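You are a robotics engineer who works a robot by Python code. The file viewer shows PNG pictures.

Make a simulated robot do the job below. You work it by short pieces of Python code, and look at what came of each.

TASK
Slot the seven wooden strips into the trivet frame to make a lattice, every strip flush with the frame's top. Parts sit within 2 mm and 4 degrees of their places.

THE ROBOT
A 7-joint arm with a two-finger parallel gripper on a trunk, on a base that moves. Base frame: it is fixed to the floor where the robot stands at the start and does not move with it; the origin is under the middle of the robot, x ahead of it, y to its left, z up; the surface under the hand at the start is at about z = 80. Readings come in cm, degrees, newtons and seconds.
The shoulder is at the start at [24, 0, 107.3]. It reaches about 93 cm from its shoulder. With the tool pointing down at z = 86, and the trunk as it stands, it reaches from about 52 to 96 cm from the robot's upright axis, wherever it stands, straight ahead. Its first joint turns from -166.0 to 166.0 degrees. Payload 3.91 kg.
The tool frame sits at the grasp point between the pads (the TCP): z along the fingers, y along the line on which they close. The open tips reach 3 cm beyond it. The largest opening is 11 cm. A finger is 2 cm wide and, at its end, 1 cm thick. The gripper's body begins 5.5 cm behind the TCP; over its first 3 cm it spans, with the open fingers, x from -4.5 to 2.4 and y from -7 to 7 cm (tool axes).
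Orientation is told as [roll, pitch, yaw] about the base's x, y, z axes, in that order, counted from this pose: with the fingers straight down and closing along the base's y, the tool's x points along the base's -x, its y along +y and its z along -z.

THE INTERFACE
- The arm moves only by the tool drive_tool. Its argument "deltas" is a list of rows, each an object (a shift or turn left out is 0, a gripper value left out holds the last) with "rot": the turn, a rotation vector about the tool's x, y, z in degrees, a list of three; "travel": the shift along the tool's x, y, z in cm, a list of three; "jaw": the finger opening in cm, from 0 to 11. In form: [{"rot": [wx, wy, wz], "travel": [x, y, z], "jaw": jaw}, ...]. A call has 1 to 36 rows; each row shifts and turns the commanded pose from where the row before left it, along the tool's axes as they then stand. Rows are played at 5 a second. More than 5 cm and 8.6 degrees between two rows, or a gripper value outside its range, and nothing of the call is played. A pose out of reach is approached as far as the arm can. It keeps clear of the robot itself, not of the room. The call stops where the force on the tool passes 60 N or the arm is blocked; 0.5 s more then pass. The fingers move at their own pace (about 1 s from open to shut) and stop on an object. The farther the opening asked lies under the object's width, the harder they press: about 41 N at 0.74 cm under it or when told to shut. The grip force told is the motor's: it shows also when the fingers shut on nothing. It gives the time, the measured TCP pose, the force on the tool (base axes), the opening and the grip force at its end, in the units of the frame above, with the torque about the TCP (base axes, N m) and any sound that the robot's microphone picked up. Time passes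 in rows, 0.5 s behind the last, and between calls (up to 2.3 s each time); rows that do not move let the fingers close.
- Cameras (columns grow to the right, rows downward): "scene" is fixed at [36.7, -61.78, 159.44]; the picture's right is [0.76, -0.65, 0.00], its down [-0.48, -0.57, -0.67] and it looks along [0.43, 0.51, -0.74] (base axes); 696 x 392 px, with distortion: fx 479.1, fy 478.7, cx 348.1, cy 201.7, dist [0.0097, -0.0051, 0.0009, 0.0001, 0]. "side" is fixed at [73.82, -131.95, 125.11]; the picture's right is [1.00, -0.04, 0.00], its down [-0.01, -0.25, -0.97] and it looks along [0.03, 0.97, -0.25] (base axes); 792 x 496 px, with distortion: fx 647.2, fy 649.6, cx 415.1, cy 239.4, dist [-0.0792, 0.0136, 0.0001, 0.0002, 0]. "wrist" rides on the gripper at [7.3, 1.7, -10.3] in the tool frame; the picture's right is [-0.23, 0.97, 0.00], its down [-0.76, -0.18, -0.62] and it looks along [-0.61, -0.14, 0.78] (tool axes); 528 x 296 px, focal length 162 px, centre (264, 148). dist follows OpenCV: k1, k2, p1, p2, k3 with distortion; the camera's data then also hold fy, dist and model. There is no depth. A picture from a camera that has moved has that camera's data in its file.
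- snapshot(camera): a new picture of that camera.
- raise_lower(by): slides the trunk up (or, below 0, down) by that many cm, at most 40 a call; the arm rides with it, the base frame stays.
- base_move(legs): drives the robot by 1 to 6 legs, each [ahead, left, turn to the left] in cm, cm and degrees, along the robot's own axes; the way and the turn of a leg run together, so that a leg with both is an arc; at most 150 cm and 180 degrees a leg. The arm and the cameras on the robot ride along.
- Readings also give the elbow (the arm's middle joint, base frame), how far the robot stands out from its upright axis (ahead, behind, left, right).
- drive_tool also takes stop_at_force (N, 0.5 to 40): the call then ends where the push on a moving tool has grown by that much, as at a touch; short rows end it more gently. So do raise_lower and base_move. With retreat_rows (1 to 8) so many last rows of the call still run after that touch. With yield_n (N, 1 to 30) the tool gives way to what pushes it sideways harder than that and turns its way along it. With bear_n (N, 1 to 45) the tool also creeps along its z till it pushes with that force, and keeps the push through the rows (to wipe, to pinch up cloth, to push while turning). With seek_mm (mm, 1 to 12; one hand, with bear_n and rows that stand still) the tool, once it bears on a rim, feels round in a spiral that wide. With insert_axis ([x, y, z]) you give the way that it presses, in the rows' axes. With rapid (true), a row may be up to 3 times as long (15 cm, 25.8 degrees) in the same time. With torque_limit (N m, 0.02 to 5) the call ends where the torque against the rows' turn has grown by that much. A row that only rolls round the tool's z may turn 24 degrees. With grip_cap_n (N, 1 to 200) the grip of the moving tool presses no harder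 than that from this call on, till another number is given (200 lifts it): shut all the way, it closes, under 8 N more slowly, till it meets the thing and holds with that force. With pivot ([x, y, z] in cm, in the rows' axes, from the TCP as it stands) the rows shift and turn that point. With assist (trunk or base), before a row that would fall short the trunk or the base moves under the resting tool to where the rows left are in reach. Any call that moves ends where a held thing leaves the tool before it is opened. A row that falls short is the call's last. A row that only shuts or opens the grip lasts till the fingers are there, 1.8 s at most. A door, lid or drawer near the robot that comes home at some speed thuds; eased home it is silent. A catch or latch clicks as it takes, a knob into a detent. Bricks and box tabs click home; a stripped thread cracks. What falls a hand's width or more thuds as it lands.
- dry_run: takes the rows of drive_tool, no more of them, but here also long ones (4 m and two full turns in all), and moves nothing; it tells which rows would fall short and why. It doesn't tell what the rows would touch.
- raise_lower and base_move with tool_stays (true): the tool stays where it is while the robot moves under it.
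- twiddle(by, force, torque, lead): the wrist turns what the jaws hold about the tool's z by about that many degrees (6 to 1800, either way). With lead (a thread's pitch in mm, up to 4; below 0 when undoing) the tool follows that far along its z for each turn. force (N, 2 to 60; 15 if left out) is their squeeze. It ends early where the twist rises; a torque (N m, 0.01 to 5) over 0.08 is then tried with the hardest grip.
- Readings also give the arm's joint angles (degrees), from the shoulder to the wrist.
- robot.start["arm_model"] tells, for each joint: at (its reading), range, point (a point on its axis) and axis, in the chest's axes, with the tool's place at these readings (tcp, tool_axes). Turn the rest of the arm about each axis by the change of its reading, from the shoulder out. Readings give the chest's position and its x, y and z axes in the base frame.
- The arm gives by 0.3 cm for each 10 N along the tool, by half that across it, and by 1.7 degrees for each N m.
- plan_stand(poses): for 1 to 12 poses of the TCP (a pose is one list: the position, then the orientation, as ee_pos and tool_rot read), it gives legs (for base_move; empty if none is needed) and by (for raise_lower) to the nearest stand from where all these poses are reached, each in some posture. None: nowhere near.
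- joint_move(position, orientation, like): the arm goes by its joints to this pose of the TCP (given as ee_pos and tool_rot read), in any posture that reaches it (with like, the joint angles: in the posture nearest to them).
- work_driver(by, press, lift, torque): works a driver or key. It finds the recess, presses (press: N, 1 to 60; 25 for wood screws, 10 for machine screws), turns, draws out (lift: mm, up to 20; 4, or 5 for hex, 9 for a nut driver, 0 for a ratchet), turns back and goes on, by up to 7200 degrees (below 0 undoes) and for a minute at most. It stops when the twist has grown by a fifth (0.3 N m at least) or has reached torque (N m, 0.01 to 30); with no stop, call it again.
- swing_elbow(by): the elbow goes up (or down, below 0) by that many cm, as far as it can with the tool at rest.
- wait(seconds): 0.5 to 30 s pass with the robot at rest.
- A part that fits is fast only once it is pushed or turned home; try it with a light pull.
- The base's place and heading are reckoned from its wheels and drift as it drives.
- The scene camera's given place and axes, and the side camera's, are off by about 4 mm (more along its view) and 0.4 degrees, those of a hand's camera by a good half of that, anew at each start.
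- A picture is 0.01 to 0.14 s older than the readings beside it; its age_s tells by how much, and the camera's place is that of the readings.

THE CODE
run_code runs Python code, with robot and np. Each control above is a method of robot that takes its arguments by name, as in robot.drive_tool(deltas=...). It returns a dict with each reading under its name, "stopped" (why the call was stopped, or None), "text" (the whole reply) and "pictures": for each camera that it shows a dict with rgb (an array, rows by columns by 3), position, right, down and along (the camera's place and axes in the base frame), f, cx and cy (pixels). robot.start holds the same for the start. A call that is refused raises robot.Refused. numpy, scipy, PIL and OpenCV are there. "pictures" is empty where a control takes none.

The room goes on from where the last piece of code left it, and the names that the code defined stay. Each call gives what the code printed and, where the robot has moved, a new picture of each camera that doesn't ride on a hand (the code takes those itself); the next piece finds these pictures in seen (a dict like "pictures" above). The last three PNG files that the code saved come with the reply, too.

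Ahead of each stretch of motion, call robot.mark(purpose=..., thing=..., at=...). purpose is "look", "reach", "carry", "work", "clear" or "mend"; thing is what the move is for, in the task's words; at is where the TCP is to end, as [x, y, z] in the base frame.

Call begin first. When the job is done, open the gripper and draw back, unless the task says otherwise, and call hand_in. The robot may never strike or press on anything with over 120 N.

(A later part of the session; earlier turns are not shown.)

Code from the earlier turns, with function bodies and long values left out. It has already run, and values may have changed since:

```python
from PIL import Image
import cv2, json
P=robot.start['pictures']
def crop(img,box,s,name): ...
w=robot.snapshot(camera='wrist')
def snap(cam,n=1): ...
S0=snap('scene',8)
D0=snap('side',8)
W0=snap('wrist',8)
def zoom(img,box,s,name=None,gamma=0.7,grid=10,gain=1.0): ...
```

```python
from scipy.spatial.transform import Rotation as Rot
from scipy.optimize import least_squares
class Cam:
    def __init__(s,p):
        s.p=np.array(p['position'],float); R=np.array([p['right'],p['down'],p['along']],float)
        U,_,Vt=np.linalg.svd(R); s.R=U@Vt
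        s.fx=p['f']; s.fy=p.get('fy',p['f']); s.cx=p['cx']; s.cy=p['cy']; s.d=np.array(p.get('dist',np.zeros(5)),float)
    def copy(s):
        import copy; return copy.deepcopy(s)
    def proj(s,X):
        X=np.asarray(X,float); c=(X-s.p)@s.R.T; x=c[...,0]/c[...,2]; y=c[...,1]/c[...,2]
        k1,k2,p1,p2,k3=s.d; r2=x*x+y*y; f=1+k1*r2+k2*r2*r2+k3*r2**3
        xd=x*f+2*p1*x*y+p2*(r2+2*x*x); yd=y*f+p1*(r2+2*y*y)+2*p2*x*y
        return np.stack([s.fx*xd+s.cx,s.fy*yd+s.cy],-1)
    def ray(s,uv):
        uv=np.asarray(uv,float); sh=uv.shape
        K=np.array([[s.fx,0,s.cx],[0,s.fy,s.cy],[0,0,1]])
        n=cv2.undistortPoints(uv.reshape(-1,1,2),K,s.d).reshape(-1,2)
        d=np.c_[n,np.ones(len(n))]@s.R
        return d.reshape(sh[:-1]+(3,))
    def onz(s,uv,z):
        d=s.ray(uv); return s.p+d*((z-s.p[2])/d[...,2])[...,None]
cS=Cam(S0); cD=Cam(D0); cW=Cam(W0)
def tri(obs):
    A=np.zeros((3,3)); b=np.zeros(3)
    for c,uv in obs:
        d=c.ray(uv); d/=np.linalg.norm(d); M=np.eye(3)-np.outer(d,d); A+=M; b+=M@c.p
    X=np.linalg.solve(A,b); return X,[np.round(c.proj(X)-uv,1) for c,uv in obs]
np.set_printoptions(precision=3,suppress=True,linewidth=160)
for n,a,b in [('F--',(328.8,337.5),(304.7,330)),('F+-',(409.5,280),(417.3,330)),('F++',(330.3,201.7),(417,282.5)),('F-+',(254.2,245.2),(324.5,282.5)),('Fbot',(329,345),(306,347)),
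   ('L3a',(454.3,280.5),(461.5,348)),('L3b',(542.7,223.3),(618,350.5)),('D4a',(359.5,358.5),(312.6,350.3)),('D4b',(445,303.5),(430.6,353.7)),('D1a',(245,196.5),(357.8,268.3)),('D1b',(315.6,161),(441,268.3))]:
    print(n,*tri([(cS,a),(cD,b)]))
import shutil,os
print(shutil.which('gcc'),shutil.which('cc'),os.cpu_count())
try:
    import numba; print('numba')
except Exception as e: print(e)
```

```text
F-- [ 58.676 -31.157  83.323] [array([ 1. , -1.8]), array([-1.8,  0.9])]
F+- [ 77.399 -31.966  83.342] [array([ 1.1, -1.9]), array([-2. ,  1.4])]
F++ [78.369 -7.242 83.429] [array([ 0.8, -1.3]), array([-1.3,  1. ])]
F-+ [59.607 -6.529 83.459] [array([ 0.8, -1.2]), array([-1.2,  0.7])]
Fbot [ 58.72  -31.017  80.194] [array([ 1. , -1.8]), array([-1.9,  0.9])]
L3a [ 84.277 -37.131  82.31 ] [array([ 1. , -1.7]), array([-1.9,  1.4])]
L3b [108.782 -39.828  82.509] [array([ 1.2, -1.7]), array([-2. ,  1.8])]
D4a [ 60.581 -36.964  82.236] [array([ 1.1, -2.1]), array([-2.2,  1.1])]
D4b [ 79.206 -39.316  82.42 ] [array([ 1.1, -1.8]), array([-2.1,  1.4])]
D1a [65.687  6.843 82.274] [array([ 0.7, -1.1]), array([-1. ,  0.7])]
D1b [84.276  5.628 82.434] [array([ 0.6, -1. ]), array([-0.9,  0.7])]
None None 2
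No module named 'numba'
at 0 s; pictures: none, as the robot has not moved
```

```python
import scipy.sparse as sp, scipy.sparse.linalg as spl, time, copy
def Rz(a):
    a=np.radians(a); return np.array([[np.cos(a),-np.sin(a),0],[np.sin(a),np.cos(a),0],[0,0,1.]])
def Rv(v): return cv2.Rodrigues(np.radians(np.array(v,float)))[0]
# local frames: origin at top centre. frame: x short side, y long side. strips: x along length
def segs(lo,hi,cs,ws):
    o=[];a=lo
    for c,w in sorted(zip(cs,ws)):
        o.append((a,c-w/2,0)); o.append((c-w/2,c+w/2,1)); a=c+w/2
    o.append((a,hi,0)); return o
def frame_boxes(q):
    A,B,r,h=q['A']/2,q['B']/2,q['r'],q['hf']; n=q['nf']; o=[]
    for a,b,k in segs(-A+r,A-r,[q[f'a{i}'] for i in range(3)],[q[f'wa{i}'] for i in range(3)]):
        o.append((a,-B,-h,b,-B+r,-n*k,k)); o.append((a,B-r,-h,b,B,-n*k,k))
    for a,b,k in segs(-B,B,[q[f'b{i}'] for i in range(4)],[q[f'wb{i}'] for i in range(4)]):
        o.append((-A,a,-h,-A+r,b,-n*k,k)); o.append((A-r,a,-h,A,b,-n*k,k))
    o.append((-A,-B,-h-q['hb'],A,B,-h,2))
    return np.array(o)
def strip_boxes(q,n):
    t=q['t'+n]/2; h=q['h']; o=[]; e=q['e']
    if n[0]=='L':
        B=q['LB']/2
        for a,b,k in segs(-B+e,B-e,[q[f'b{i}'] for i in range(4)],[q[f'wb{i}']+q['dwL'] for i in range(4)]): o.append((a,-t,-h,b,t,-q['ns']*k,k))
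    else:
        B=q['LA']/2
        for a,b,k in segs(-B+e,B-e,[q[f'a{i}'] for i in range(3)],[q[f'wa{i}']+q['dwD'] for i in range(3)]): o.append((a,-t,-h+q['ns']*k,b,t,0,0))
    o.append((-B,-t,-h+q['ns'],-B+e,t,0,0)); o.append((B-e,-t,-h+q['ns'],B,t,0,0))
    return np.array(o)
CORN=np.array([[i,j,k] for i in(0,1) for j in(0,1) for k in(0,1)],float)
class View:
    def __init__(s,name,img,camf,objf,roi=None,S=4,sig=0.7,sharp=0.0,gam=1.0,G=10,mask=None,band=3,w=1.0):
        s.__dict__.update(locals()); del s.__dict__['s']
        if roi is None: s.roi=(0,0,img.shape[1],img.shape[0])
        s.n=None
    def blur(s,a):
        b=cv2.GaussianBlur(a,(0,0),s.sig) if s.sig>0.05 else a
        if s.sharp: b=b+s.sharp*(b-cv2.GaussianBlur(b,(0,0),getattr(s,'sig2',1.5)))
        return b
    def render(s,q):
        cam=s.camf(q); objs=s.objf(q); x0,y0,x1,y1=s.roi; S=s.S; W=(x1-x0)*S; H=(y1-y0)*S
        key=(s.roi,S,cam.fx)
        if key not in RAYC:
            u,v=np.meshgrid(x0+(np.arange(W)+.5)/S,y0+(np.arange(H)+.5)/S)
            u=u+(((np.arange(H)%S)+.5)/S-.5)[:,None]/S; v=v-(((np.arange(W)%S)+.5)/S-.5)[None,:]/S
            K=np.array([[cam.fx,0,cam.cx],[0,cam.fy,cam.cy],[0,0,1]])
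            RAYC[key]=cv2.undistortPoints(np.stack([u,v],-1).reshape(-1,1,2),K,cam.d).reshape(H,W,2).astype(np.float32)
        n=RAYC[key]
        dep=np.full((H,W),1e6,np.float32); lab=np.zeros((H,W),np.int16); bid=np.full((H,W),-1,np.int16); k=0
        for oi,(nm,R,t,bx) in enumerate(objs):
            o=(R.T@(cam.p-t)); M=(R.T@cam.R.T).astype(np.float32)
            for b in bx:
                k+=1
                X=(b[:3]+CORN*(b[3:6]-b[:3]))@R.T+t
                zc=((X-cam.p)@cam.R.T)[:,2]
                if zc.min()<0.5: continue
                uv=(cam.proj(X)-[x0,y0])*S
                a0,b0=np.maximum(np.floor(uv.min(0))-1,0).astype(int); a1,b1=np.minimum(np.ceil(uv.max(0))+1,[W,H]).astype(int)
                if a1<=a0 or b1<=b0: continue
                nn=n[b0:b1,a0:a1]; tn=None
                for ax in range(3):
                    d=M[ax,0]*nn[...,0]+M[ax,1]*nn[...,1]+M[ax,2]; d[d==0]=1e-9
                    t1=np.float32(b[ax]-o[ax])/d; t2=np.float32(b[3+ax]-o[ax])/d
                    lo=np.minimum(t1,t2); hi=np.maximum(t1,t2); f=(2*ax+(d<0)).astype(np.int16)
                    if tn is None: tn,tf,fc=lo,hi,f
                    else: fc=np.where(lo>tn,f,fc); tn=np.maximum(tn,lo); tf=np.minimum(tf,hi)
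                hit=(tn<=tf)&(tn<dep[b0:b1,a0:a1])
                dep[b0:b1,a0:a1][hit]=tn[hit]; lab[b0:b1,a0:a1][hit]=1+oi*24+int(b[6])*6+fc[hit]; bid[b0:b1,a0:a1][hit]=k-1
        return cam,objs,n,dep,lab,bid
    def lin(s,q,names,jac=True):
        cam,objs,n,dep,lab,bid=s.render(q); x0,y0,x1,y1=s.roi; S=s.S; w=x1-x0; h=y1-y0
        img=(255*(s.img[y0:y1,x0:x1]/255.)**s.gam)
        ey,ex=np.nonzero(lab[:,1:]!=lab[:,:-1]); fy,fx=np.nonzero(lab[1:]!=lab[:-1])
        ya=np.r_[ey,fy]; xa=np.r_[ex,fx]; yb=np.r_[ey,fy+1]; xb=np.r_[ex+1,fx]; axis=np.r_[np.zeros(len(ey),int),np.ones(len(fy),int)]
        val=np.zeros((h,w),np.uint8); val[ya//S,xa//S]=1
        val=cv2.dilate(val,cv2.getStructuringElement(cv2.MORPH_ELLIPSE,(2*s.band+1,)*2))>0
        if s.mask is not None: val&=s.mask[y0:y1,x0:x1]
        val[:2]=0;val[-2:]=0;val[:,:2]=0;val[:,-2:]=0
        py,px=np.nonzero(val); N=len(py); G=s.G; gw=w//G+2; gh=h//G+2
        def nodes(x,y,l):
            gx=x/G; gy=y/G; ix=gx.astype(int); iy=gy.astype(int); a=gx-ix; b=gy-iy; base=l.astype(np.int64)*gw*gh+iy*gw+ix
            return np.stack([base,base+1,base+gw,base+gw+1],1),np.stack([(1-a)*(1-b),a*(1-b),(1-a)*b,a*b],1)
        rr=[];cc=[];vv=[]
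        sy,sx=np.nonzero(lab); sl=lab[sy,sx]; sp_=(sy//S)*w+sx//S
        labs=np.r_[0,np.unique(sl)]
        for l in labs:
            m=(np.bincount(sp_[sl==l],minlength=w*h)/S/S if l else 1-np.bincount(sp_,minlength=w*h)/S/S).reshape(h,w).astype(np.float32)
            m=s.blur(m)[py,px]; i=np.nonzero(np.abs(m)>1e-3)[0]
            if not len(i): continue
            nd,wt=nodes(px[i],py[i],np.full(len(i),l)); rr.append(np.repeat(i,4)); cc.append(nd.ravel()); vv.append((wt*m[i,None]).ravel())
        rr=np.concatenate(rr);cc=np.concatenate(cc);vv=np.concatenate(vv)
        un,ci=np.unique(cc,return_inverse=True); ul,li=np.unique(un//(gw*gh),return_inverse=True); nu=len(un); nt=nu+len(ul)
        A=sp.csr_matrix((vv,(rr,ci)),shape=(N,nt))
        pa=[np.arange(nu)];pb=[nu+li];pw=[np.where(un//(gw*gh)==0,0.02,0.15)]
        for dd in(1,gw):
            j=np.searchsorted(un,un+dd).clip(0,nu-1); ok=un[j]==un+dd; pa.append(np.nonzero(ok)[0]); pb.append(j[ok]); pw.append(np.full(ok.sum(),0.4))
        pa=np.concatenate(pa);pb=np.concatenate(pb);pw=np.concatenate(pw); k=np.arange(len(pa))
        L=sp.csr_matrix((np.r_[pw,-pw],(np.r_[k,k],np.r_[pa,pb])),shape=(len(pa),nt)); Reg=L.T@L+1e-2*sp.eye(nt)*sp.diags((np.arange(nt)>=nu)*1.+1e-4)
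        Y=img[py,px]; mu=Y.mean(0); Y=Y-mu; wt=np.ones(N)
        for it in range(3):
            AW=A.T.multiply(wt).tocsr(); lu=spl.splu((AW@A+Reg).tocsc()); C=lu.solve(AW@Y); r=Y-A@C
            e=np.sqrt((r**2).mean(1)); sc=max(np.percentile(e,75),0.5)
            if it<2: wt=1/(1+(e/(3*sc))**2)
        s.rms=np.sqrt((wt*e**2).sum()/wt.sum()); s.syn=img.copy(); s.syn[py,px]=A@C+mu; s.real=img; s.cost=np.mean(np.log1p((e/4)**2))
        if not jac: return
        def col(l):
            nd,w_=nodes(((xa+xb+1)/2/S-.5).clip(0),((ya+yb+1)/2/S-.5).clip(0),l); j=np.searchsorted(un,nd).clip(0,nu-1); w_=w_*(un[j]==nd)+1e-9
            return (C[j]*w_[...,None]).sum(1)/w_.sum(1)[:,None]
        keep=val[ya//S,xa//S]; ya,xa,yb,xb,axis=[z[keep] for z in(ya,xa,yb,xb,axis)]
        dC=col(lab[ya,xa])-col(lab[yb,xb])
        fa=dep[ya,xa]<=dep[yb,xb]; yo=np.where(fa,ya,yb); xo=np.where(fa,xa,xb)
        Xw=cam.p+(np.c_[n[yo,xo],np.ones(len(yo))]*dep[yo,xo][:,None])@cam.R; bi=bid[yo,xo]
        def aff(cam,objs):
            Ms=[];Ts=[]
            for nm,R,t,bx in objs:
                Ms.append((cam.R@R)[None]*(bx[:,3:6]-bx[:,:3])[:,None,:]); Ts.append((bx[:,:3]@R.T+t-cam.p)@cam.R.T)
            return np.concatenate(Ms),np.concatenate(Ts)
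        M0,T0=aff(cam,objs); Xc=(Xw-cam.p)@cam.R.T; U=np.einsum('nij,nj->ni',np.linalg.inv(M0)[bi],Xc-T0[bi])
        uv0=cam.proj(Xw); ar=np.arange(len(axis)); p1=(ya//S)*w+xa//S; p2=(yb//S)*w+xb//S
        Js=[];idx=[]
        for j,nm in enumerate(names):
            q2=dict(q); q2[nm]+=1e-3; c2=s.camf(q2); M1,T1=aff(c2,s.objf(q2))
            if np.abs(M1-M0).max()+np.abs(T1-T0).max()<1e-9 and c2.fx==cam.fx and c2.cx==cam.cx and c2.cy==cam.cy: continue
            X1=np.einsum('nij,nj->ni',M1[bi],U)+T1[bi]
            d=(c2.proj(X1@c2.R+c2.p)-uv0)[ar,axis]/1e-3/S/2
            im=np.stack([np.bincount(p1,d*dC[:,c],w*h)+np.bincount(p2,d*dC[:,c],w*h) for c in range(3)],-1).reshape(h,w,3).astype(np.float32)
            Js.append(s.blur(im)[py,px]); idx.append(j)
        J=np.array(Js,float); Hs=0; g=0
        for c in range(3):
            Jc=J[:,:,c].T; B=AW@Jc; Hs=Hs+Jc.T@(Jc*wt[:,None])-B.T@lu.solve(B); g=g+Jc.T@(wt*r[:,c])
        k=s.w/(s.rms**2*30)
        return np.array(idx),Hs*k,g*k
    def show(s,name,z=3,box=None):
        f=lambda a:255*(np.clip(a,0,255)/255)**(0.7/s.gam)
        ims=[f(s.real),f(s.syn),np.clip(128+4*(s.real-s.syn),0,255)]
        if box: ims=[i[box[1]-s.roi[1]:box[3]-s.roi[1],box[0]-s.roi[0]:box[2]-s.roi[0]] for i in ims]
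        o=np.concatenate(ims,0 if ims[0].shape[1]>1.5*ims[0].shape[0] else 1)
        Image.fromarray(cv2.resize(o.astype(np.uint8),None,fx=z,fy=z,interpolation=cv2.INTER_CUBIC)).save(name)
    def overlay(s,q,name,box=None,S=4):
        v=copy.copy(s); v.S=S
        if box: v.roi=box
        cam,objs,n,dep,lab,bid=v.render(q); x0,y0,x1,y1=v.roi
        o=cv2.resize((255*(s.img[y0:y1,x0:x1]/255)**0.7).astype(np.uint8),None,fx=S,fy=S,interpolation=cv2.INTER_CUBIC)
        e=np.zeros(lab.shape,bool); e[:,1:]|=lab[:,1:]!=lab[:,:-1]; e[1:]|=lab[1:]!=lab[:-1]
        if s.mask is not None: e&=np.kron(s.mask[y0:y1,x0:x1],np.ones((S,S),bool))
        o[e]=(0.5*o[e]+0.5*np.array([0,255,255])).astype(np.uint8); Image.fromarray(o).save(name)
        if (v.roi,S)!=(s.roi,s.S): RAYC.pop((v.roi,S,cam.fx),None)
RAYC={}
def fit(q,views,names,prior,iters=6,verbose=True,extra=None):
    q=dict(q)
    for it in range(iters):
        n=len(names); H=np.zeros((n,n)); g=np.zeros(n)
        for v in views:
            i,h_,g_=v.lin(q,names); H[np.ix_(i,i)]+=h_; g[i]+=g_
        for j,nm in enumerate(names):
            m,sd=prior.get(nm,(q[nm],3.)); H[j,j]+=1/sd**2; g[j]+=(m-q[nm])/sd**2
        d=np.linalg.solve(H,g)
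        for j,nm in enumerate(names): q[nm]+=d[j]
        if verbose: print(it,[round(v.rms,2) for v in views],names[np.abs(d).argmax()],round(np.abs(d).max(),3))
    sd=dict(zip(names,np.sqrt(np.diag(np.linalg.inv(H)))))
    return q,sd
def camoff(c0,pre):
    def f(q):
        c=copy.copy(c0); c.p=c0.p+np.array([q[pre+k] for k in'xyz'])@c0.R; c.R=Rv([q[pre+'r'+k] for k in'xyz'])@c0.R; return c
    return f
fS=camoff(cS,'S'); fD=camoff(cD,'C')
q=dict(A=18.7,B=24.7,r=1.4,hf=2.3,nf=1.15,hb=0.8,h=2.3,ns=1.15,e=1.45,LA=18.7,LB=24.7,dwL=0,dwD=0,zt=80.0,
 a0=-4.35,a1=0.65,a2=4.95,wa0=1.2,wa1=1.5,wa2=0.92,b0=7.65,b1=3.5,b2=-2.05,b3=-6.8,wb0=0.92,wb1=1.5,wb2=1.2,wb3=0.92,
 tL1=1.1,tL2=1.4,tL3=0.85,tD1=0.85,tD2=1.1,tD3=1.4,tD4=0.85)
prior={}
for pre in'SC':
    for k in'xyz': q[pre+k]=0;q[pre+'r'+k]=0; prior[pre+k]=(0,0.5 if k=='z' else 0.3); prior[pre+'r'+k]=(0,0.3)
pts=[((328.8,337.5),(304.7,330),3.1),((409.5,280),(417.3,330),3.1),((330.3,201.7),(417,282.5),3.1),((254.2,245.2),(324.5,282.5),3.1),((329,345),(306,347),0),((454.3,280.5),(461.5,348),2.3),((542.7,223.3),(618,350.5),2.3),((359.5,358.5),(312.6,350.3),2.3),((445,303.5),(430.6,353.7),2.3),((245,196.5),(357.8,268.3),2.3),((315.6,161),(441,268.3),2.3)]
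cn=list(prior)
def res(x):
    q2=dict(q); q2.update(zip(cn,x)); a,b=fS(q2),fD(q2); o=[]
    for u,v,z in pts:
        X=a.onz(np.array(u)+.5,x[-1]+z); o+=list((b.proj(X)-np.array(v)-.5)/0.5)
    return np.r_[o,[x[i]/prior[k][1] for i,k in enumerate(cn)]]
r_=least_squares(res,np.r_[np.zeros(12),80]); q.update(zip(cn,r_.x)); q['zt']=r_.x[-1]; print(r_.x,r_.fun)
a=fS(q)
ends={'L1':((423.5,189.7),(337.8,143.8)),'L2':((446.3,187),(377.3,129.2)),'L3':((541.5,222),(453,279.3)),'D1':((244,195),(314.8,160)),'D2':((391.3,240.5),(337.8,186)),'D3':((471.3,172),(406.8,135.5)),'D4':((443.7,302),(358.4,357.3))}
for n,(u,v) in ends.items():
    X=a.onz(np.array([u,v])+.5,q['zt']+2.3); c=X.mean(0); d=X[1]-X[0]
    q[n+'x'],q[n+'y'],q[n+'a']=c[0],c[1],np.degrees(np.arctan2(d[1],d[0])); print(n,c,q[n+'a'],np.linalg.norm(d))
X=a.onz(np.array([p[0] for p in pts[:4]])+.5,q['zt']+3.1); q['Fx'],q['Fy']=X.mean(0)[:2]; q['Fa']=-2.2; print(X)
STR=list(ends)
def oframe(q,k='F'): return ('F',Rz(q[k+'a']),np.array([q[k+'x'],q[k+'y'],q['zt']+q['hf']+q['hb']]),frame_boxes(q))
def otable(q,n): return (n,Rz(q[n+'a']),np.array([q[n+'x'],q[n+'y'],q['zt']+q['h']]),strip_boxes(q,n))
def objs0(q): return [oframe(q)]+[otable(q,n) for n in STR]
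vS=View('S0',S0['img'],fS,objs0,roi=(235,120,555,372),sig=0.7,G=8); vD=View('D0',D0['img'],fD,objs0,roi=(295,258,630,375),sig=0.9,sharp=0.3,G=8)
m=np.ones(D0['img'].shape[:2],bool); m[:267]=0; vD.mask=m
pn=[n+k for n in STR+['F'] for k in 'xya']
t=time.time()
q1,sd=fit(q,[vS,vD],cn+pn+['zt'],prior,5); print(time.time()-t)
vS.overlay(q1,'a.png'); vD.overlay(q1,'b.png')
```

```text
[ 0.129 -0.065 -0.183 -0.012  0.133  0.351 -0.206  0.045  0.097  0.045 -0.078 -0.053 80.1  ] [ 0.628  0.831 -0.228  1.314  0.426  1.064  1.039  1.158  0.414  0.664 -0.579 -1.301  0.255  0.338 -1.292 -1.619  0.102 -0.055 -0.96  -1.487  0.145 -0.885
  0.431 -0.215 -0.61  -0.041  0.266  1.17  -0.686  0.15   0.323  0.15  -0.157 -0.178]
L1 [94.528 -5.133 82.4  ] 101.38095004416196 24.474967461239423
L2 [102.312  -7.51   82.4  ] 85.91247253657151 24.659214091335716
L3 [ 96.704 -38.111  82.4  ] 174.33250577432398 24.878077751492153
D1 [75.015  6.424 82.4  ] -3.2622789488500574 18.690888647557017
D2 [ 82.433 -13.427  82.4  ] 85.76554997206638 18.72354088543184
D3 [108.269 -10.97   82.4  ] 96.89284357685551 18.740425103358874
D4 [ 69.988 -37.989  82.4  ] 173.6318263632117 18.8572275275813
[[ 58.812 -31.318  83.2  ]
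 [ 77.497 -32.033  83.2  ]
 [ 78.466  -7.254  83.2  ]
 [ 59.724  -6.611  83.2  ]]
0 [np.float64(3.57), np.float64(5.53)] L1a 0.684
1 [np.float64(3.34), np.float64(4.75)] L2y 0.127
2 [np.float64(3.34), np.float64(4.65)] L2y 0.047
3 [np.float64(3.35), np.float64(4.63)] D1x 0.018
4 [np.float64(3.36), np.float64(4.62)] L2a 0.011
3.8141777515411377
at 0 s; pictures: a.png, b.png
```

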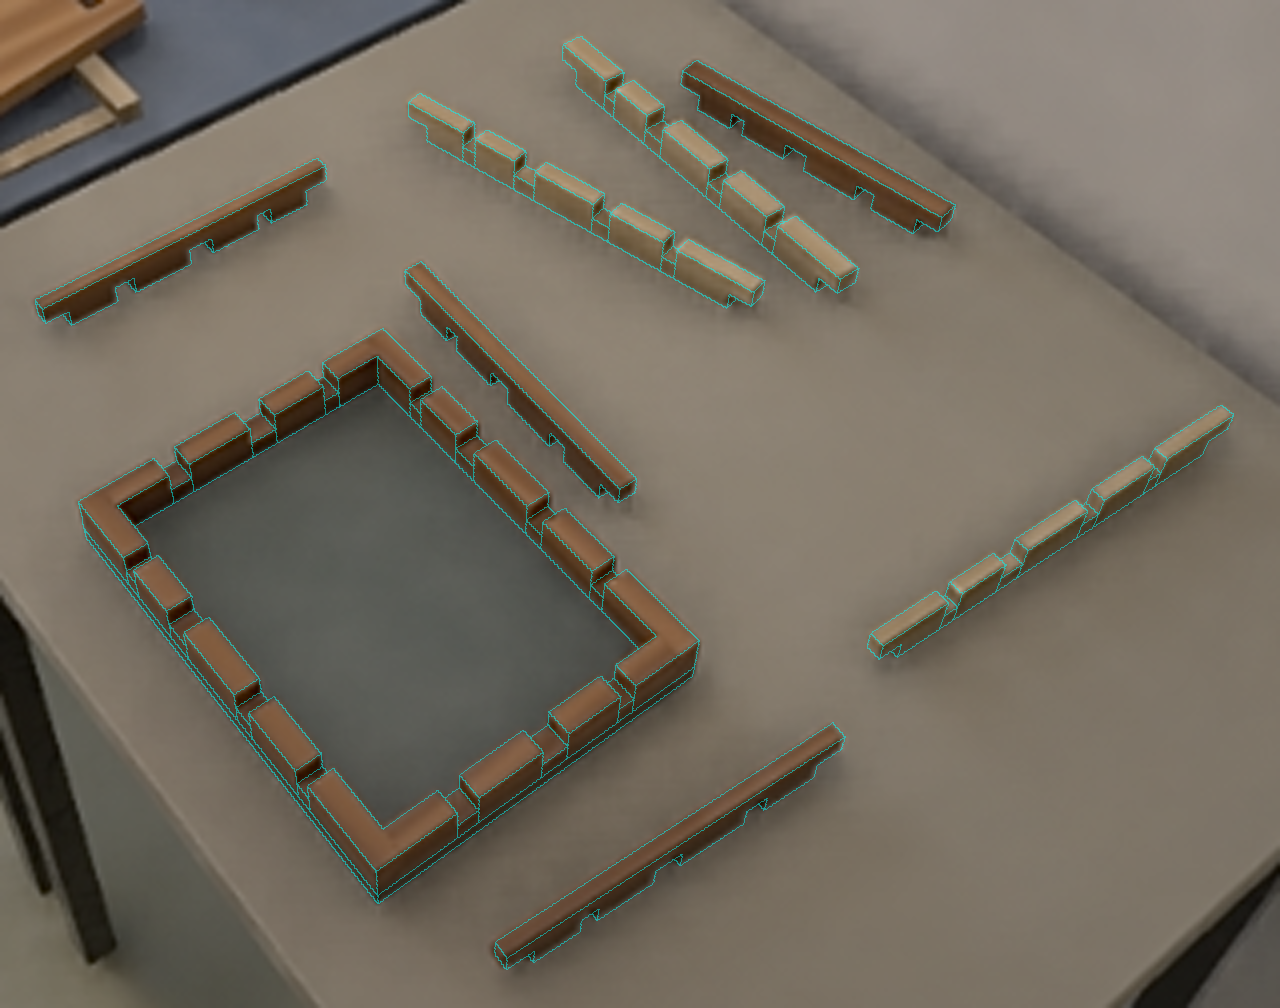

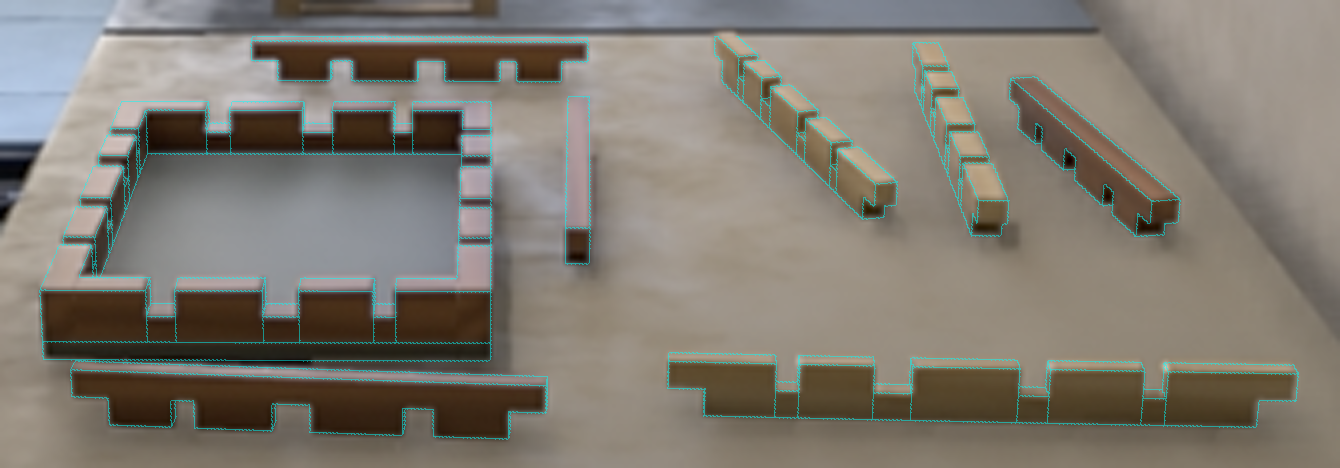

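```python
_r0=View.render
def _r(s,q):
    cam,objs,n,dep,lab,bid=_r0(s,q)
    lut=np.arange(lab.max()+1).astype(np.int16); k=(lut-1)%24; lut[(k>=6)&(k<11)]-=6
    return cam,objs,n,dep,lut[lab],bid
View.render=_r
shape=['A','B','r','hf','nf','hb','h','ns','e','LA','LB','dwL','dwD']+[f'{p}{i}' for p in('a','wa') for i in range(3)]+[f'{p}{i}' for p in('b','wb') for i in range(4)]+['t'+n for n in STR]
q1,sd=fit(q1,[vS,vD],cn+pn+['zt']+shape,prior,4)
from scipy.optimize import minimize
def tune(v,q):
    def f(x):
        v.sig,v.sharp,v.gam=abs(x[0]),x[1],1.0; v.lin(q,[],False); return v.cost
    r=minimize(f,[v.sig,v.sharp],method='Nelder-Mead',options=dict(maxfev=30,initial_simplex=[[v.sig,v.sharp],[v.sig-.15,v.sharp],[v.sig,v.sharp+.3]])); f(r.x); print(v.name,r.x,r.fun,v.rms)
tune(vS,q1); tune(vD,q1)
q1,sd=fit(q1,[vS,vD],cn+pn+['zt']+shape,prior,6)
def pr(q,sd,ks): print('  '.join(f"{k}={q[k]:.3f}({sd.get(k,0):.3f})" for k in ks))
pr(q1,sd,shape);pr(q1,sd,cn+['zt']);pr(q1,sd,pn)
vS.show('a.png',2); vD.show('b.png',4)
```

```text
0 [np.float64(3.37), np.float64(4.63)] L1y 0.42
1 [np.float64(3.17), np.float64(4.14)] D1y 0.189
2 [np.float64(3.16), np.float64(4.12)] D1y 0.061
3 [np.float64(3.16), np.float64(4.11)] wb3 0.007
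S0 [0.496 0.175] 0.34937416630095536 2.7453676139550613
D0 [0.662 0.336] 0.4484474916848498 3.3502133139179233
0 [np.float64(2.75), np.float64(3.35)] L1y 0.059
1 [np.float64(2.72), np.float64(3.27)] D1y 0.042
2 [np.float64(2.71), np.float64(3.25)] wb0 0.005
3 [np.float64(2.71), np.float64(3.26)] D1y 0.016
4 [np.float64(2.71), np.float64(3.25)] D1y 0.012
5 [np.float64(2.71), np.float64(3.26)] D1y 0.01
A=18.783(0.100)  B=24.805(0.134)  r=1.394(0.009)  hf=2.285(0.016)  nf=1.225(0.009)  hb=1.015(0.013)  h=2.344(0.013)  ns=1.212(0.009)  e=1.442(0.012)  LA=18.713(0.101)  LB=24.754(0.134)  dwL=0.042(0.017)  dwD=0.006(0.015)  a0=-4.413(0.024)  a1=0.589(0.007)  a2=4.889(0.027)  wa0=1.258(0.013)  wa1=1.553(0.015)  wa2=0.950(0.014)  b0=7.631(0.042)  b1=3.432(0.020)  b2=-2.153(0.014)  b3=-6.859(0.038)  wb0=0.856(0.020)  wb1=1.452(0.020)  wb2=1.098(0.020)  wb3=0.813(0.019)  tL1=1.110(0.016)  tL2=1.392(0.015)  tL3=0.830(0.013)  tD1=0.809(0.022)  tD2=1.076(0.016)  tD3=1.394(0.018)  tD4=0.808(0.015)
Sx=0.136(0.267)  Srx=-0.109(0.035)  Sy=-0.221(0.243)  Sry=0.067(0.122)  Sz=0.023(0.334)  Srz=0.277(0.130)  Cx=-0.212(0.252)  Crx=-0.049(0.014)  Cy=0.149(0.259)  Cry=0.072(0.167)  Cz=-0.033(0.414)  Crz=-0.124(0.044)  zt=80.115(0.371)
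L1x=94.408(0.404)  L1y=-5.105(0.475)  L1a=100.793(0.180)  L2x=102.215(0.421)  L2y=-7.448(0.471)  L2a=85.778(0.181)  L3x=96.644(0.348)  L3y=-38.027(0.358)  L3a=174.450(0.176)  D1x=74.947(0.394)  D1y=6.606(0.519)  D1a=-2.768(0.186)  D2x=82.412(0.360)  D2y=-13.222(0.435)  D2a=85.745(0.182)  D3x=108.212(0.434)  D3y=-10.888(0.463)  D3a=97.056(0.185)  D4x=69.964(0.290)  D4y=-37.870(0.341)  D4a=173.423(0.178)  Fx=68.532(0.327)  Fy=-19.150(0.406)  Fa=-2.256(0.173)
at 0 s; pictures: a.png, b.png
```

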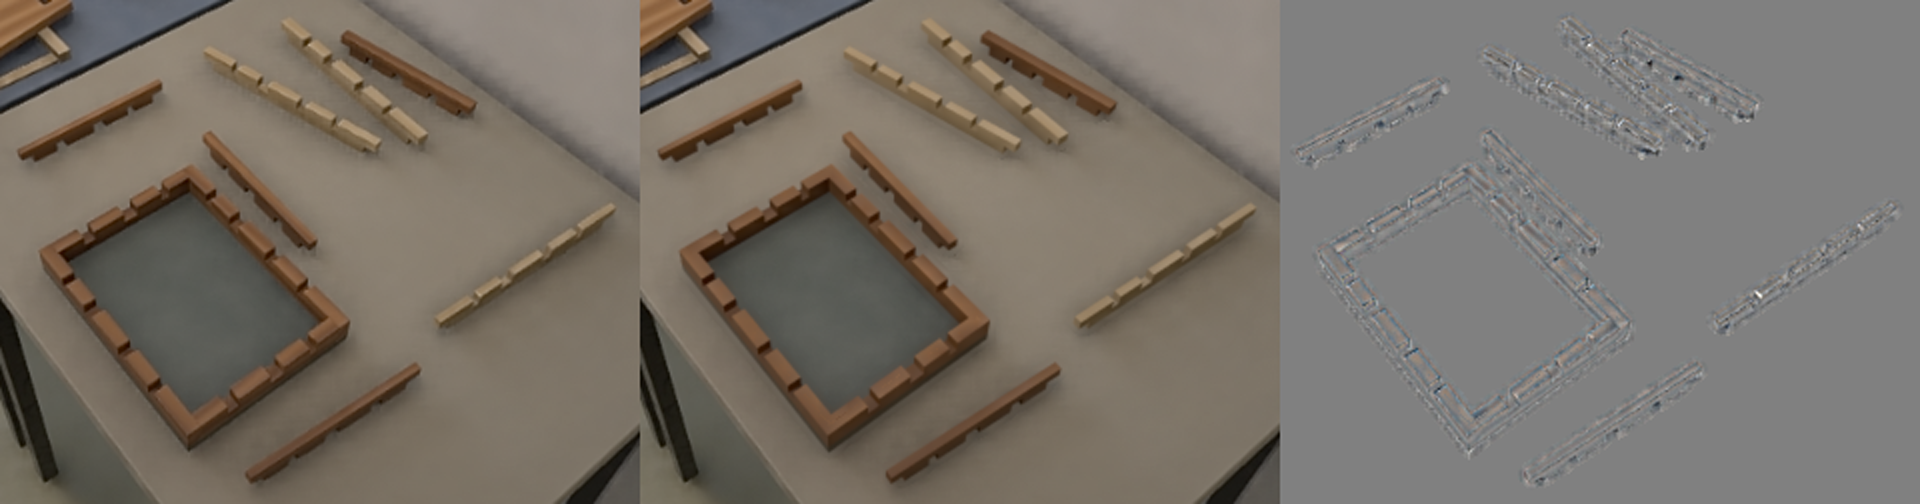

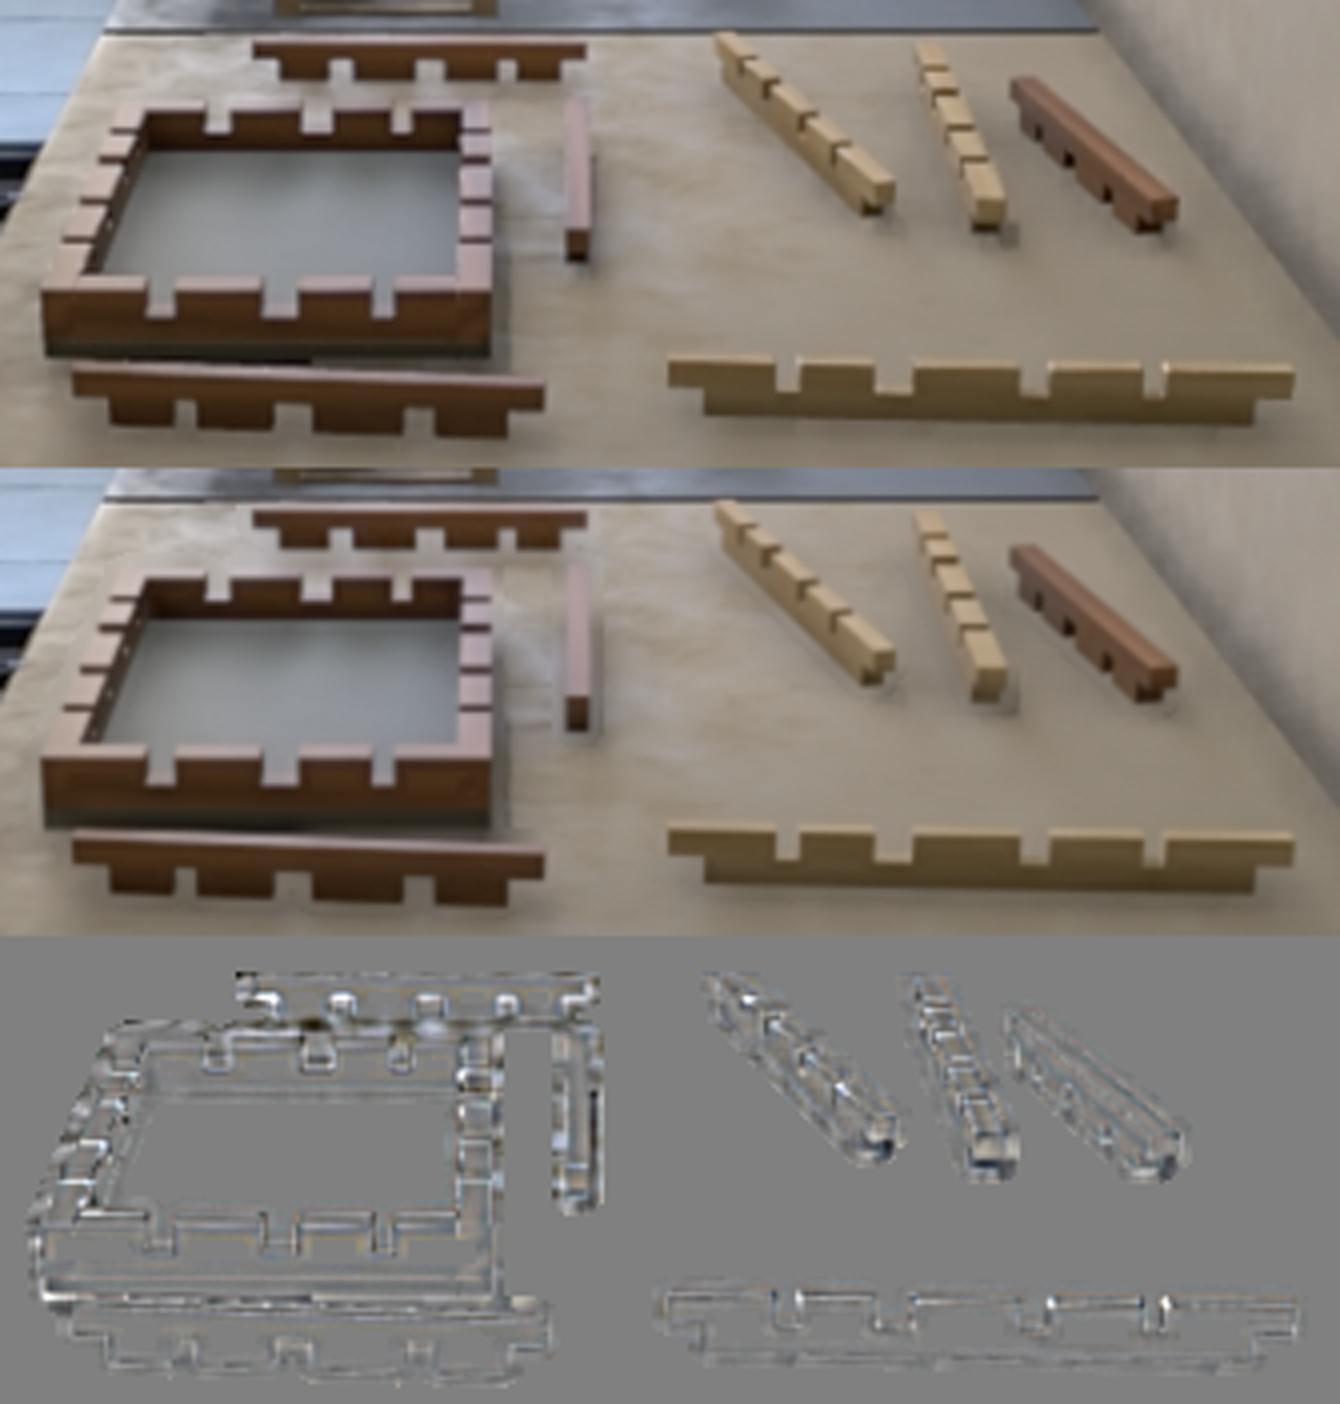

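```python
for v in (vS,vD): v.gam=2.2
q2,sd=fit(q1,[vS,vD],cn+pn+['zt']+shape,prior,5,False); pr(q2,sd,shape)
for v in (vS,vD):
    v.lin(q2,[],False); e=255*((np.clip(v.syn,0,255)/255)**(1/2.2)-(v.real/255)**(1/2.2)); print('2.2',np.abs(e).sum()/(np.abs(e)>0).sum())
    v.gam=1; v.lin(q1,[],False); e=v.syn-v.real; print('1',np.abs(e).sum()/(np.abs(e)>0).sum())
# direction check
for n in STR:
    out=[]
    for fl in(0,180):
        q3=dict(q1); q3[n+'a']+=fl; vS.lin(q3,[],False); out.append(round(vS.cost,4))
    print(n,out)
q=q1
zg=83.6
poses=[[q[n+'x'],q[n+'y'],zg,0,0,q[n+'a']] for n in STR]+[[64.1,-19,zg+1,0,0,87.7],[73.4,-19.3,zg+1,0,0,87.7],[66.8,-11.4,zg+1,0,0,-2.3],[66.3,-26,zg+1,0,0,-2.3]]
print(robot.plan_stand(poses=[[float(x) for x in p] for p in poses]))
print('table edge',fS(q).onz(np.array([[188,201],[245,282],[325,390.]]),80.1),fS(q).onz(np.array([[388,101],[620,270.]]),80.1))
zoom(D0['img'],(290,10,380,160),7,'a.png'); zoom(S0['img'],(90,0,200,100),9,'b.png'); zoom(W0['img'],(130,80,440,250),4.5,'c.png',grid=20)
```

```text
A=18.784(0.100)  B=24.799(0.134)  r=1.363(0.009)  hf=2.389(0.026)  nf=1.216(0.011)  hb=0.995(0.025)  h=2.422(0.015)  ns=1.220(0.011)  e=1.433(0.015)  LA=18.774(0.102)  LB=24.765(0.135)  dwL=-0.081(0.018)  dwD=-0.033(0.022)  a0=-4.403(0.025)  a1=0.603(0.008)  a2=4.895(0.027)  wa0=1.196(0.016)  wa1=1.496(0.017)  wa2=0.885(0.016)  b0=7.586(0.042)  b1=3.382(0.020)  b2=-2.208(0.015)  b3=-6.890(0.038)  wb0=1.017(0.023)  wb1=1.606(0.022)  wb2=1.269(0.021)  wb3=0.935(0.020)  tL1=1.098(0.012)  tL2=1.371(0.012)  tL3=0.776(0.010)  tD1=0.814(0.023)  tD2=1.057(0.018)  tD3=1.401(0.022)  tD4=0.710(0.020)
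2.2 2.4120018765132816
1 2.2422434584790776
2.2 3.572508995176758
1 2.736713791325527
L1 [np.float64(0.3436), np.float64(0.3699)]
L2 [np.float64(0.3436), np.float64(0.384)]
L3 [np.float64(0.3436), np.float64(0.3729)]
D1 [np.float64(0.3436), np.float64(0.3569)]
D2 [np.float64(0.3436), np.float64(0.3524)]
D3 [np.float64(0.3436), np.float64(0.3515)]
D4 [np.float64(0.3436), np.float64(0.3505)]
{'stopped': None, 'text': 'legs: [[22.5, -7.5, 0.0]]\nby: -20.0', 'legs': [[22.5, -7.5, 0.0]], 'by': -20.0, 'pictures': {}}
table edge [[ 56.003  15.961  80.1  ]
 [ 54.416 -10.335  80.1  ]
 [ 53.388 -36.615  80.1  ]] [[115.698  14.295  80.1  ]
 [112.639 -55.602  80.1  ]]
at 0 s; pictures: scene, side, a.png, b.png, c.png
```

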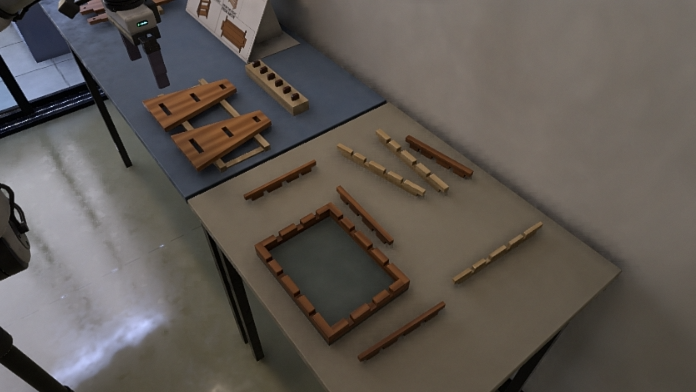

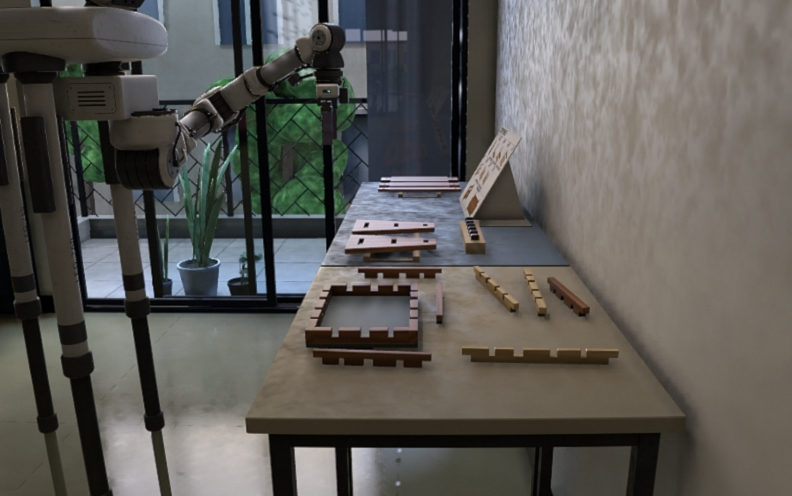

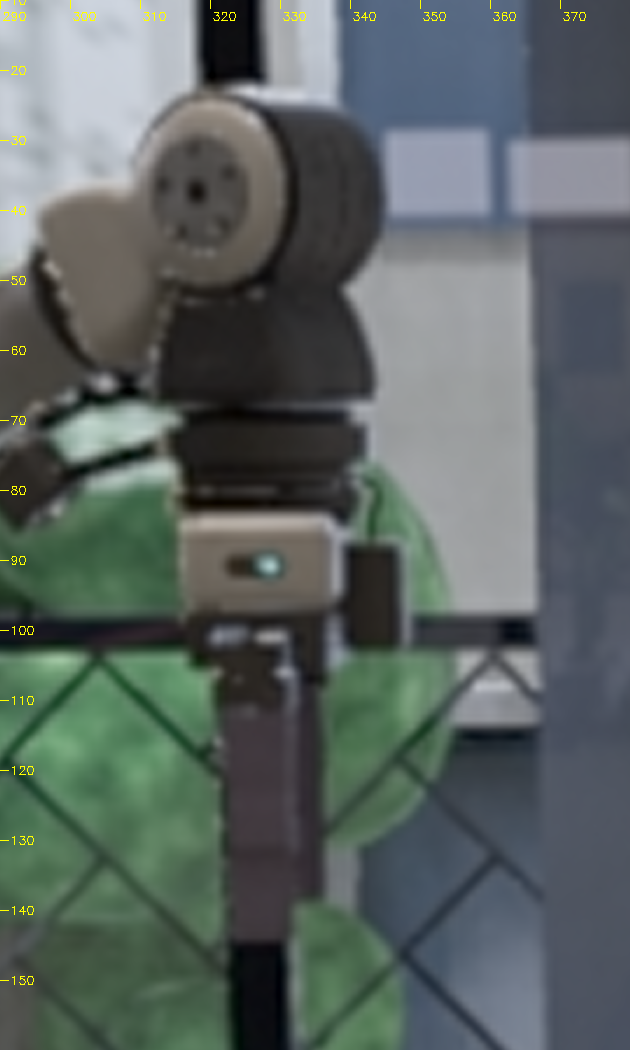

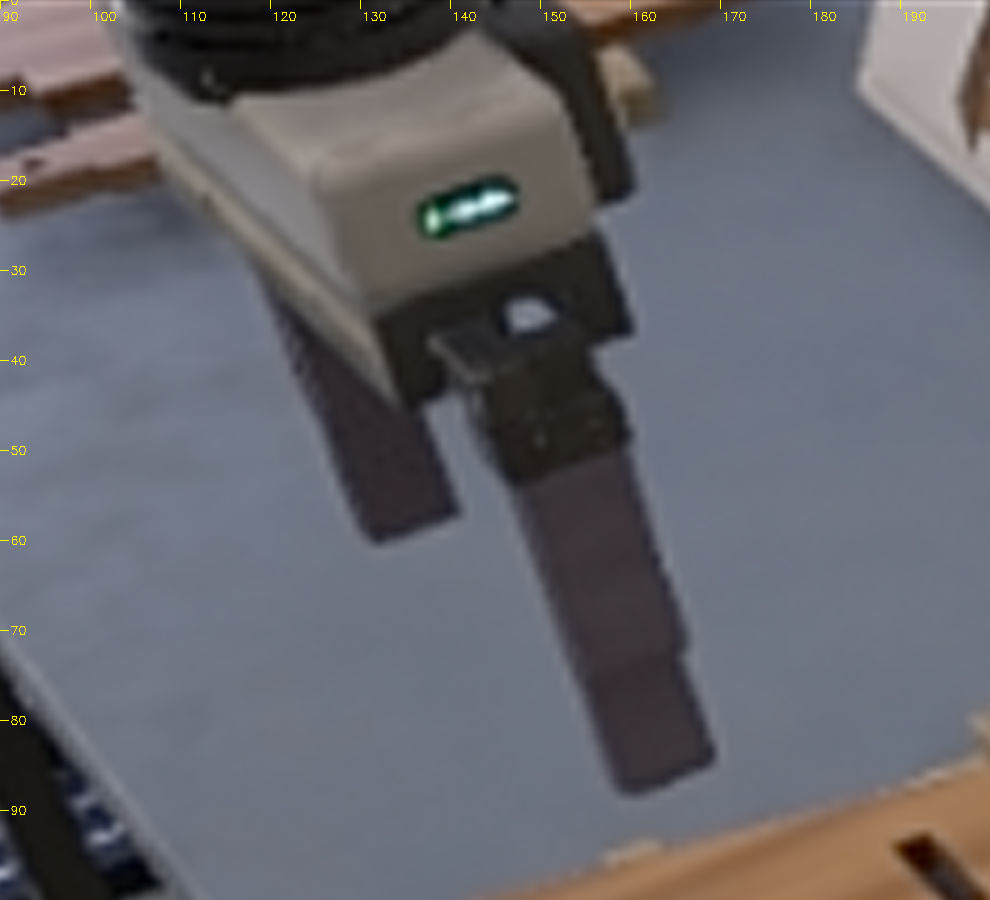

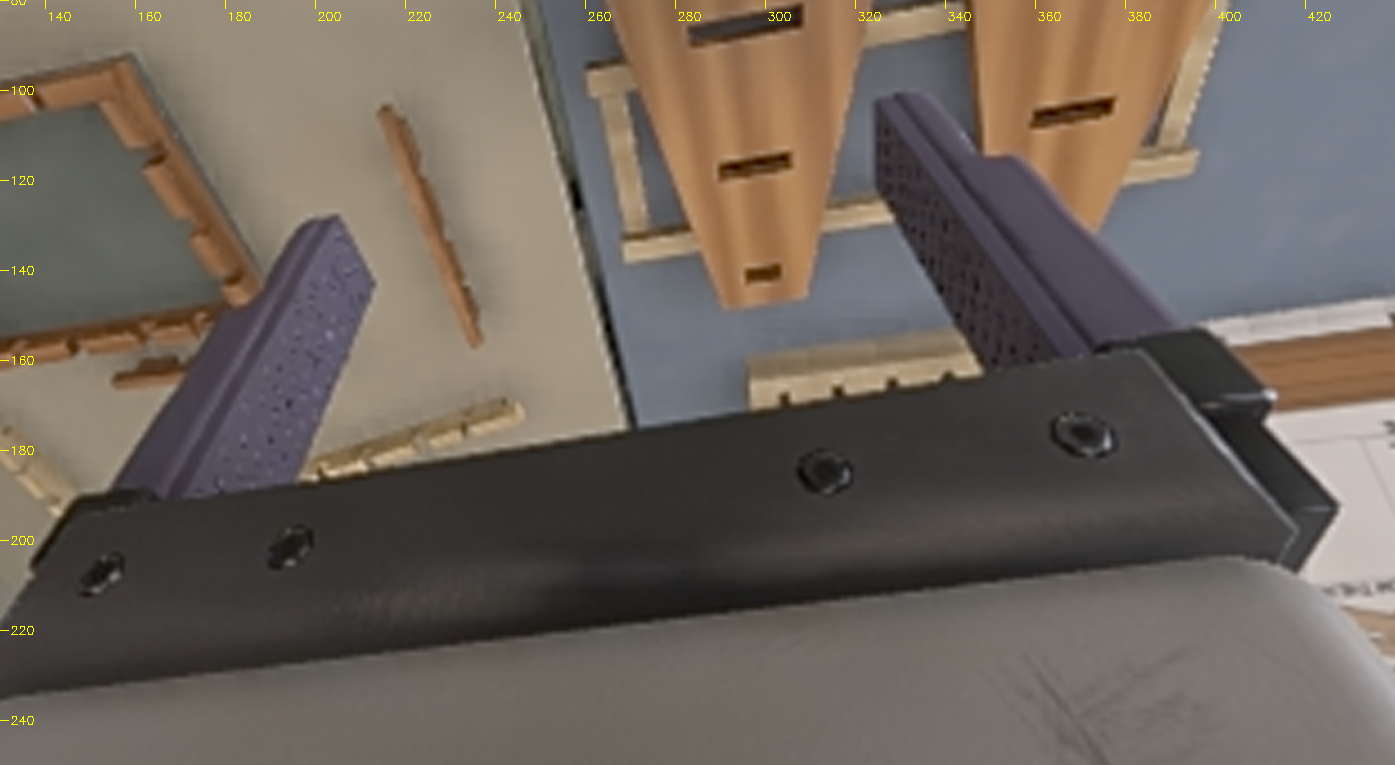

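```python
AM=robot.start['arm_model']; JR=np.array(AM['range']); J0=np.array(AM['at']); JP=np.array(AM['point']); JA=np.array(AM['axis'])
def fk(j):
    R=np.eye(3); t=np.zeros(3); pts=[]
    for i in range(7):
        pts.append(R@JP[i]+t)
        Ri=Rv(JA[i]*(j[i]-J0[i])); t=t+R@(JP[i]-Ri@JP[i]); R=R@Ri
    return R@np.array(AM['tcp'])+t, R@np.array(AM['tool_axes']).T, np.array(pts)
R0=np.diag([-1.,1,-1])
def Rtool(rpy): return Rot.from_euler('xyz',rpy,degrees=True).as_matrix()@R0
def ik(p,yaw,j0):
    Rt=Rtool([0,0,yaw])
    def f(j):
        a,R,_=fk(j); return np.r_[(a-p)*10,np.degrees(Rot.from_matrix(R@Rt.T).as_rotvec())*3,(j-j0)*0.01]
    r=least_squares(f,np.clip(j0,JR[:,0]+.01,JR[:,1]-.01),bounds=(JR[:,0],JR[:,1])); return r.x,np.abs(r.fun[:6]).max()/10
for base,dz in [((18,0),0),((18,-4),0),((18,0),6)]:
    ch=np.array([14+base[0],base[1],107.25+dz]); j=J0.copy(); cur=np.array([59.5+base[0],21.9+base[1],111.85+dz,0]); print(base,dz)
    seq=[('L1',94.4,-5.1,83.6,101),('p',64.1,-19,84.6,87.7),('pu',64.1,-19,90,87.7),('L2',102.2,-7.4,83.6,86),('p',69,-19,84.6,87.7),('L3',96.6,-38,83.6,174),('p',73.4,-19,84.6,87.7),('D3',108,-8,83.6,97),('p',71.5,-16,84.6,-2),('D1',73,6.6,83.6,-3),('p',67,-11.4,84.6,-2),('pu',67,-11.4,90,-2),('D4',72,-38,83.6,173),('p',66.3,-26,84.6,-2)]
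    for n,*g in seq:
        g=np.array(g,float)
        for s in np.linspace(0,1,6)[1:]:
            x=cur+(g-cur)*s; j,e=ik(x[:3]-ch,x[3],j)
        cur=g; print(n,np.round(j),round(e,2),np.round(fk(j)[2][3]+ch))
zoom(D0['img'],(440,0,792,496),2.5,'a.png',gamma=0.5,grid=20); zoom(S0['img'],(440,220,696,392),5,'b.png',gamma=0.5,grid=20)
```

```text
(18, 0) 0
L1 [-43.  91.  95.  98.  90.  85.  25.] 0.0 [ 71.  22. 107.]
p [-31.  91.  95. 144.  93.  86. -20.] 0.0 [ 75.  15. 108.]
pu [-31.  95.  85. 143.  83.  89. -20.] 0.0 [ 74.  16. 111.]
L2 [-31.  89.  93.  77.  90.  87.  48.] 0.0 [ 75.  16. 106.]
p [-33.  89.  94. 137.  93.  88. -11.] 0.0 [ 74.  17. 107.]
L3 [  6.  87.  91.  57.  92.  88. -57.] 0.0 [ 77.  -7. 106.]
p [-34.  90.  94. 130.  93.  88.  -4.] 0.0 [ 74.  17. 107.]
D3 [-22.  88.  92.  57.  90.  87.  47.] 0.0 [ 77.  10. 106.]
p [-39.  91.  94. 136.  93.  87.  85.] 0.0 [ 72.  20. 107.]
D1 [-81.  93.  97. 139.  93.  83. 125.] 0.0 [ 51.  35. 109.]
p [-49.  91.  95. 146.  94.  86.  84.] 0.0 [ 68.  25. 108.]
pu [-49.  94.  84. 146.  83.  90.  85.] 0.0 [ 68.  25. 110.]
D4 [ -2.  91.  96. 107.  90.  84. -98.] 0.0 [ 78.  -3. 108.]
p [-19.  94.  96. 132.  91.  83.  69.] 0.0 [ 77.   8. 109.]
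(18, -4) 0
L1 [-48.  90.  95.  98.  91.  85.  29.] 0.0 [ 69.  20. 107.]
p [-39.  90.  95. 147.  93.  87. -15.] 0.17 [ 72.  16. 107.]
pu [-39.  91.  83. 147.  83.  93. -16.] 0.12 [ 72.  16. 108.]
L2 [-36.  87.  91.  78.  93.  88.  52.] 0.0 [ 73.  14. 105.]
p [-41.  86.  93. 140.  95.  91.  -7.] 0.0 [ 71.  17. 105.]
L3 [ -1.  85.  88.  65.  95.  90. -59.] 0.0 [ 78.  -7. 104.]
p [-41.  87.  92. 134.  94.  91.   0.] 0.0 [ 71.  17. 105.]
D3 [-26.  87.  90.  59.  92.  88.  50.] 0.0 [ 76.   9. 105.]
p [-47.  89.  94. 139.  94.  89.  90.] 0.0 [ 69.  20. 106.]
D1 [-87.  91.  96. 137.  94.  85. 133.] 0.0 [ 47.  32. 108.]
p [-57.  88.  94. 147.  93.  90.  92.] 0.49 [ 64.  24. 106.]
pu [-56.  86.  82. 147.  84.  98.  91.] 0.44 [ 65.  24. 105.]
D4 [ -8.  80.  89. 113.  98.  95. -98.] 0.0 [ 78.  -2. 101.]
p [-27.  87.  93. 137.  94.  90.  71.] 0.0 [ 76.   9. 105.]
(18, 0) 6
L1 [-43.  83.  97.  96.  98.  84.  25.] 0.0 [ 71.  22. 108.]
p [-32.  79. 103. 142. 107.  91. -18.] 0.0 [ 74.  16. 106.]
pu [-32.  82.  93. 143.  97.  94. -20.] 0.0 [ 74.  16. 108.]
L2 [-31.  82.  93.  75.  97.  85.  49.] 0.0 [ 74.  15. 108.]
p [-34.  78. 100. 135. 106.  92.  -9.] 0.0 [ 73.  17. 105.]
L3 [  7.  78.  84.  55. 104.  88. -56.] 0.0 [ 77.  -8. 106.]
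p [-34.  80.  99. 129. 104.  89.  -3.] 0.0 [ 73.  17. 106.]
D3 [-21.  82.  92.  55.  96.  84.  48.] 0.0 [ 77.   9. 108.]
p [-39.  86. 103. 134. 102.  84.  86.] 0.0 [ 72.  20. 110.]
D1 [-78.  94. 109. 137. 101.  74. 123.] 0.0 [ 53.  35. 115.]
p [-48.  86. 106. 145. 105.  84.  84.] 0.0 [ 68.  24. 110.]
pu [-49.  89.  96. 146.  95.  87.  84.] 0.0 [ 68.  25. 112.]
D4 [ -2.  70.  88. 105. 109.  97. -94.] 0.0 [ 76.  -2. 101.]
p [-19.  85. 102. 131. 101.  84.  69.] 0.0 [ 77.   8. 110.]
at 0 s; pictures: a.png, b.png
```

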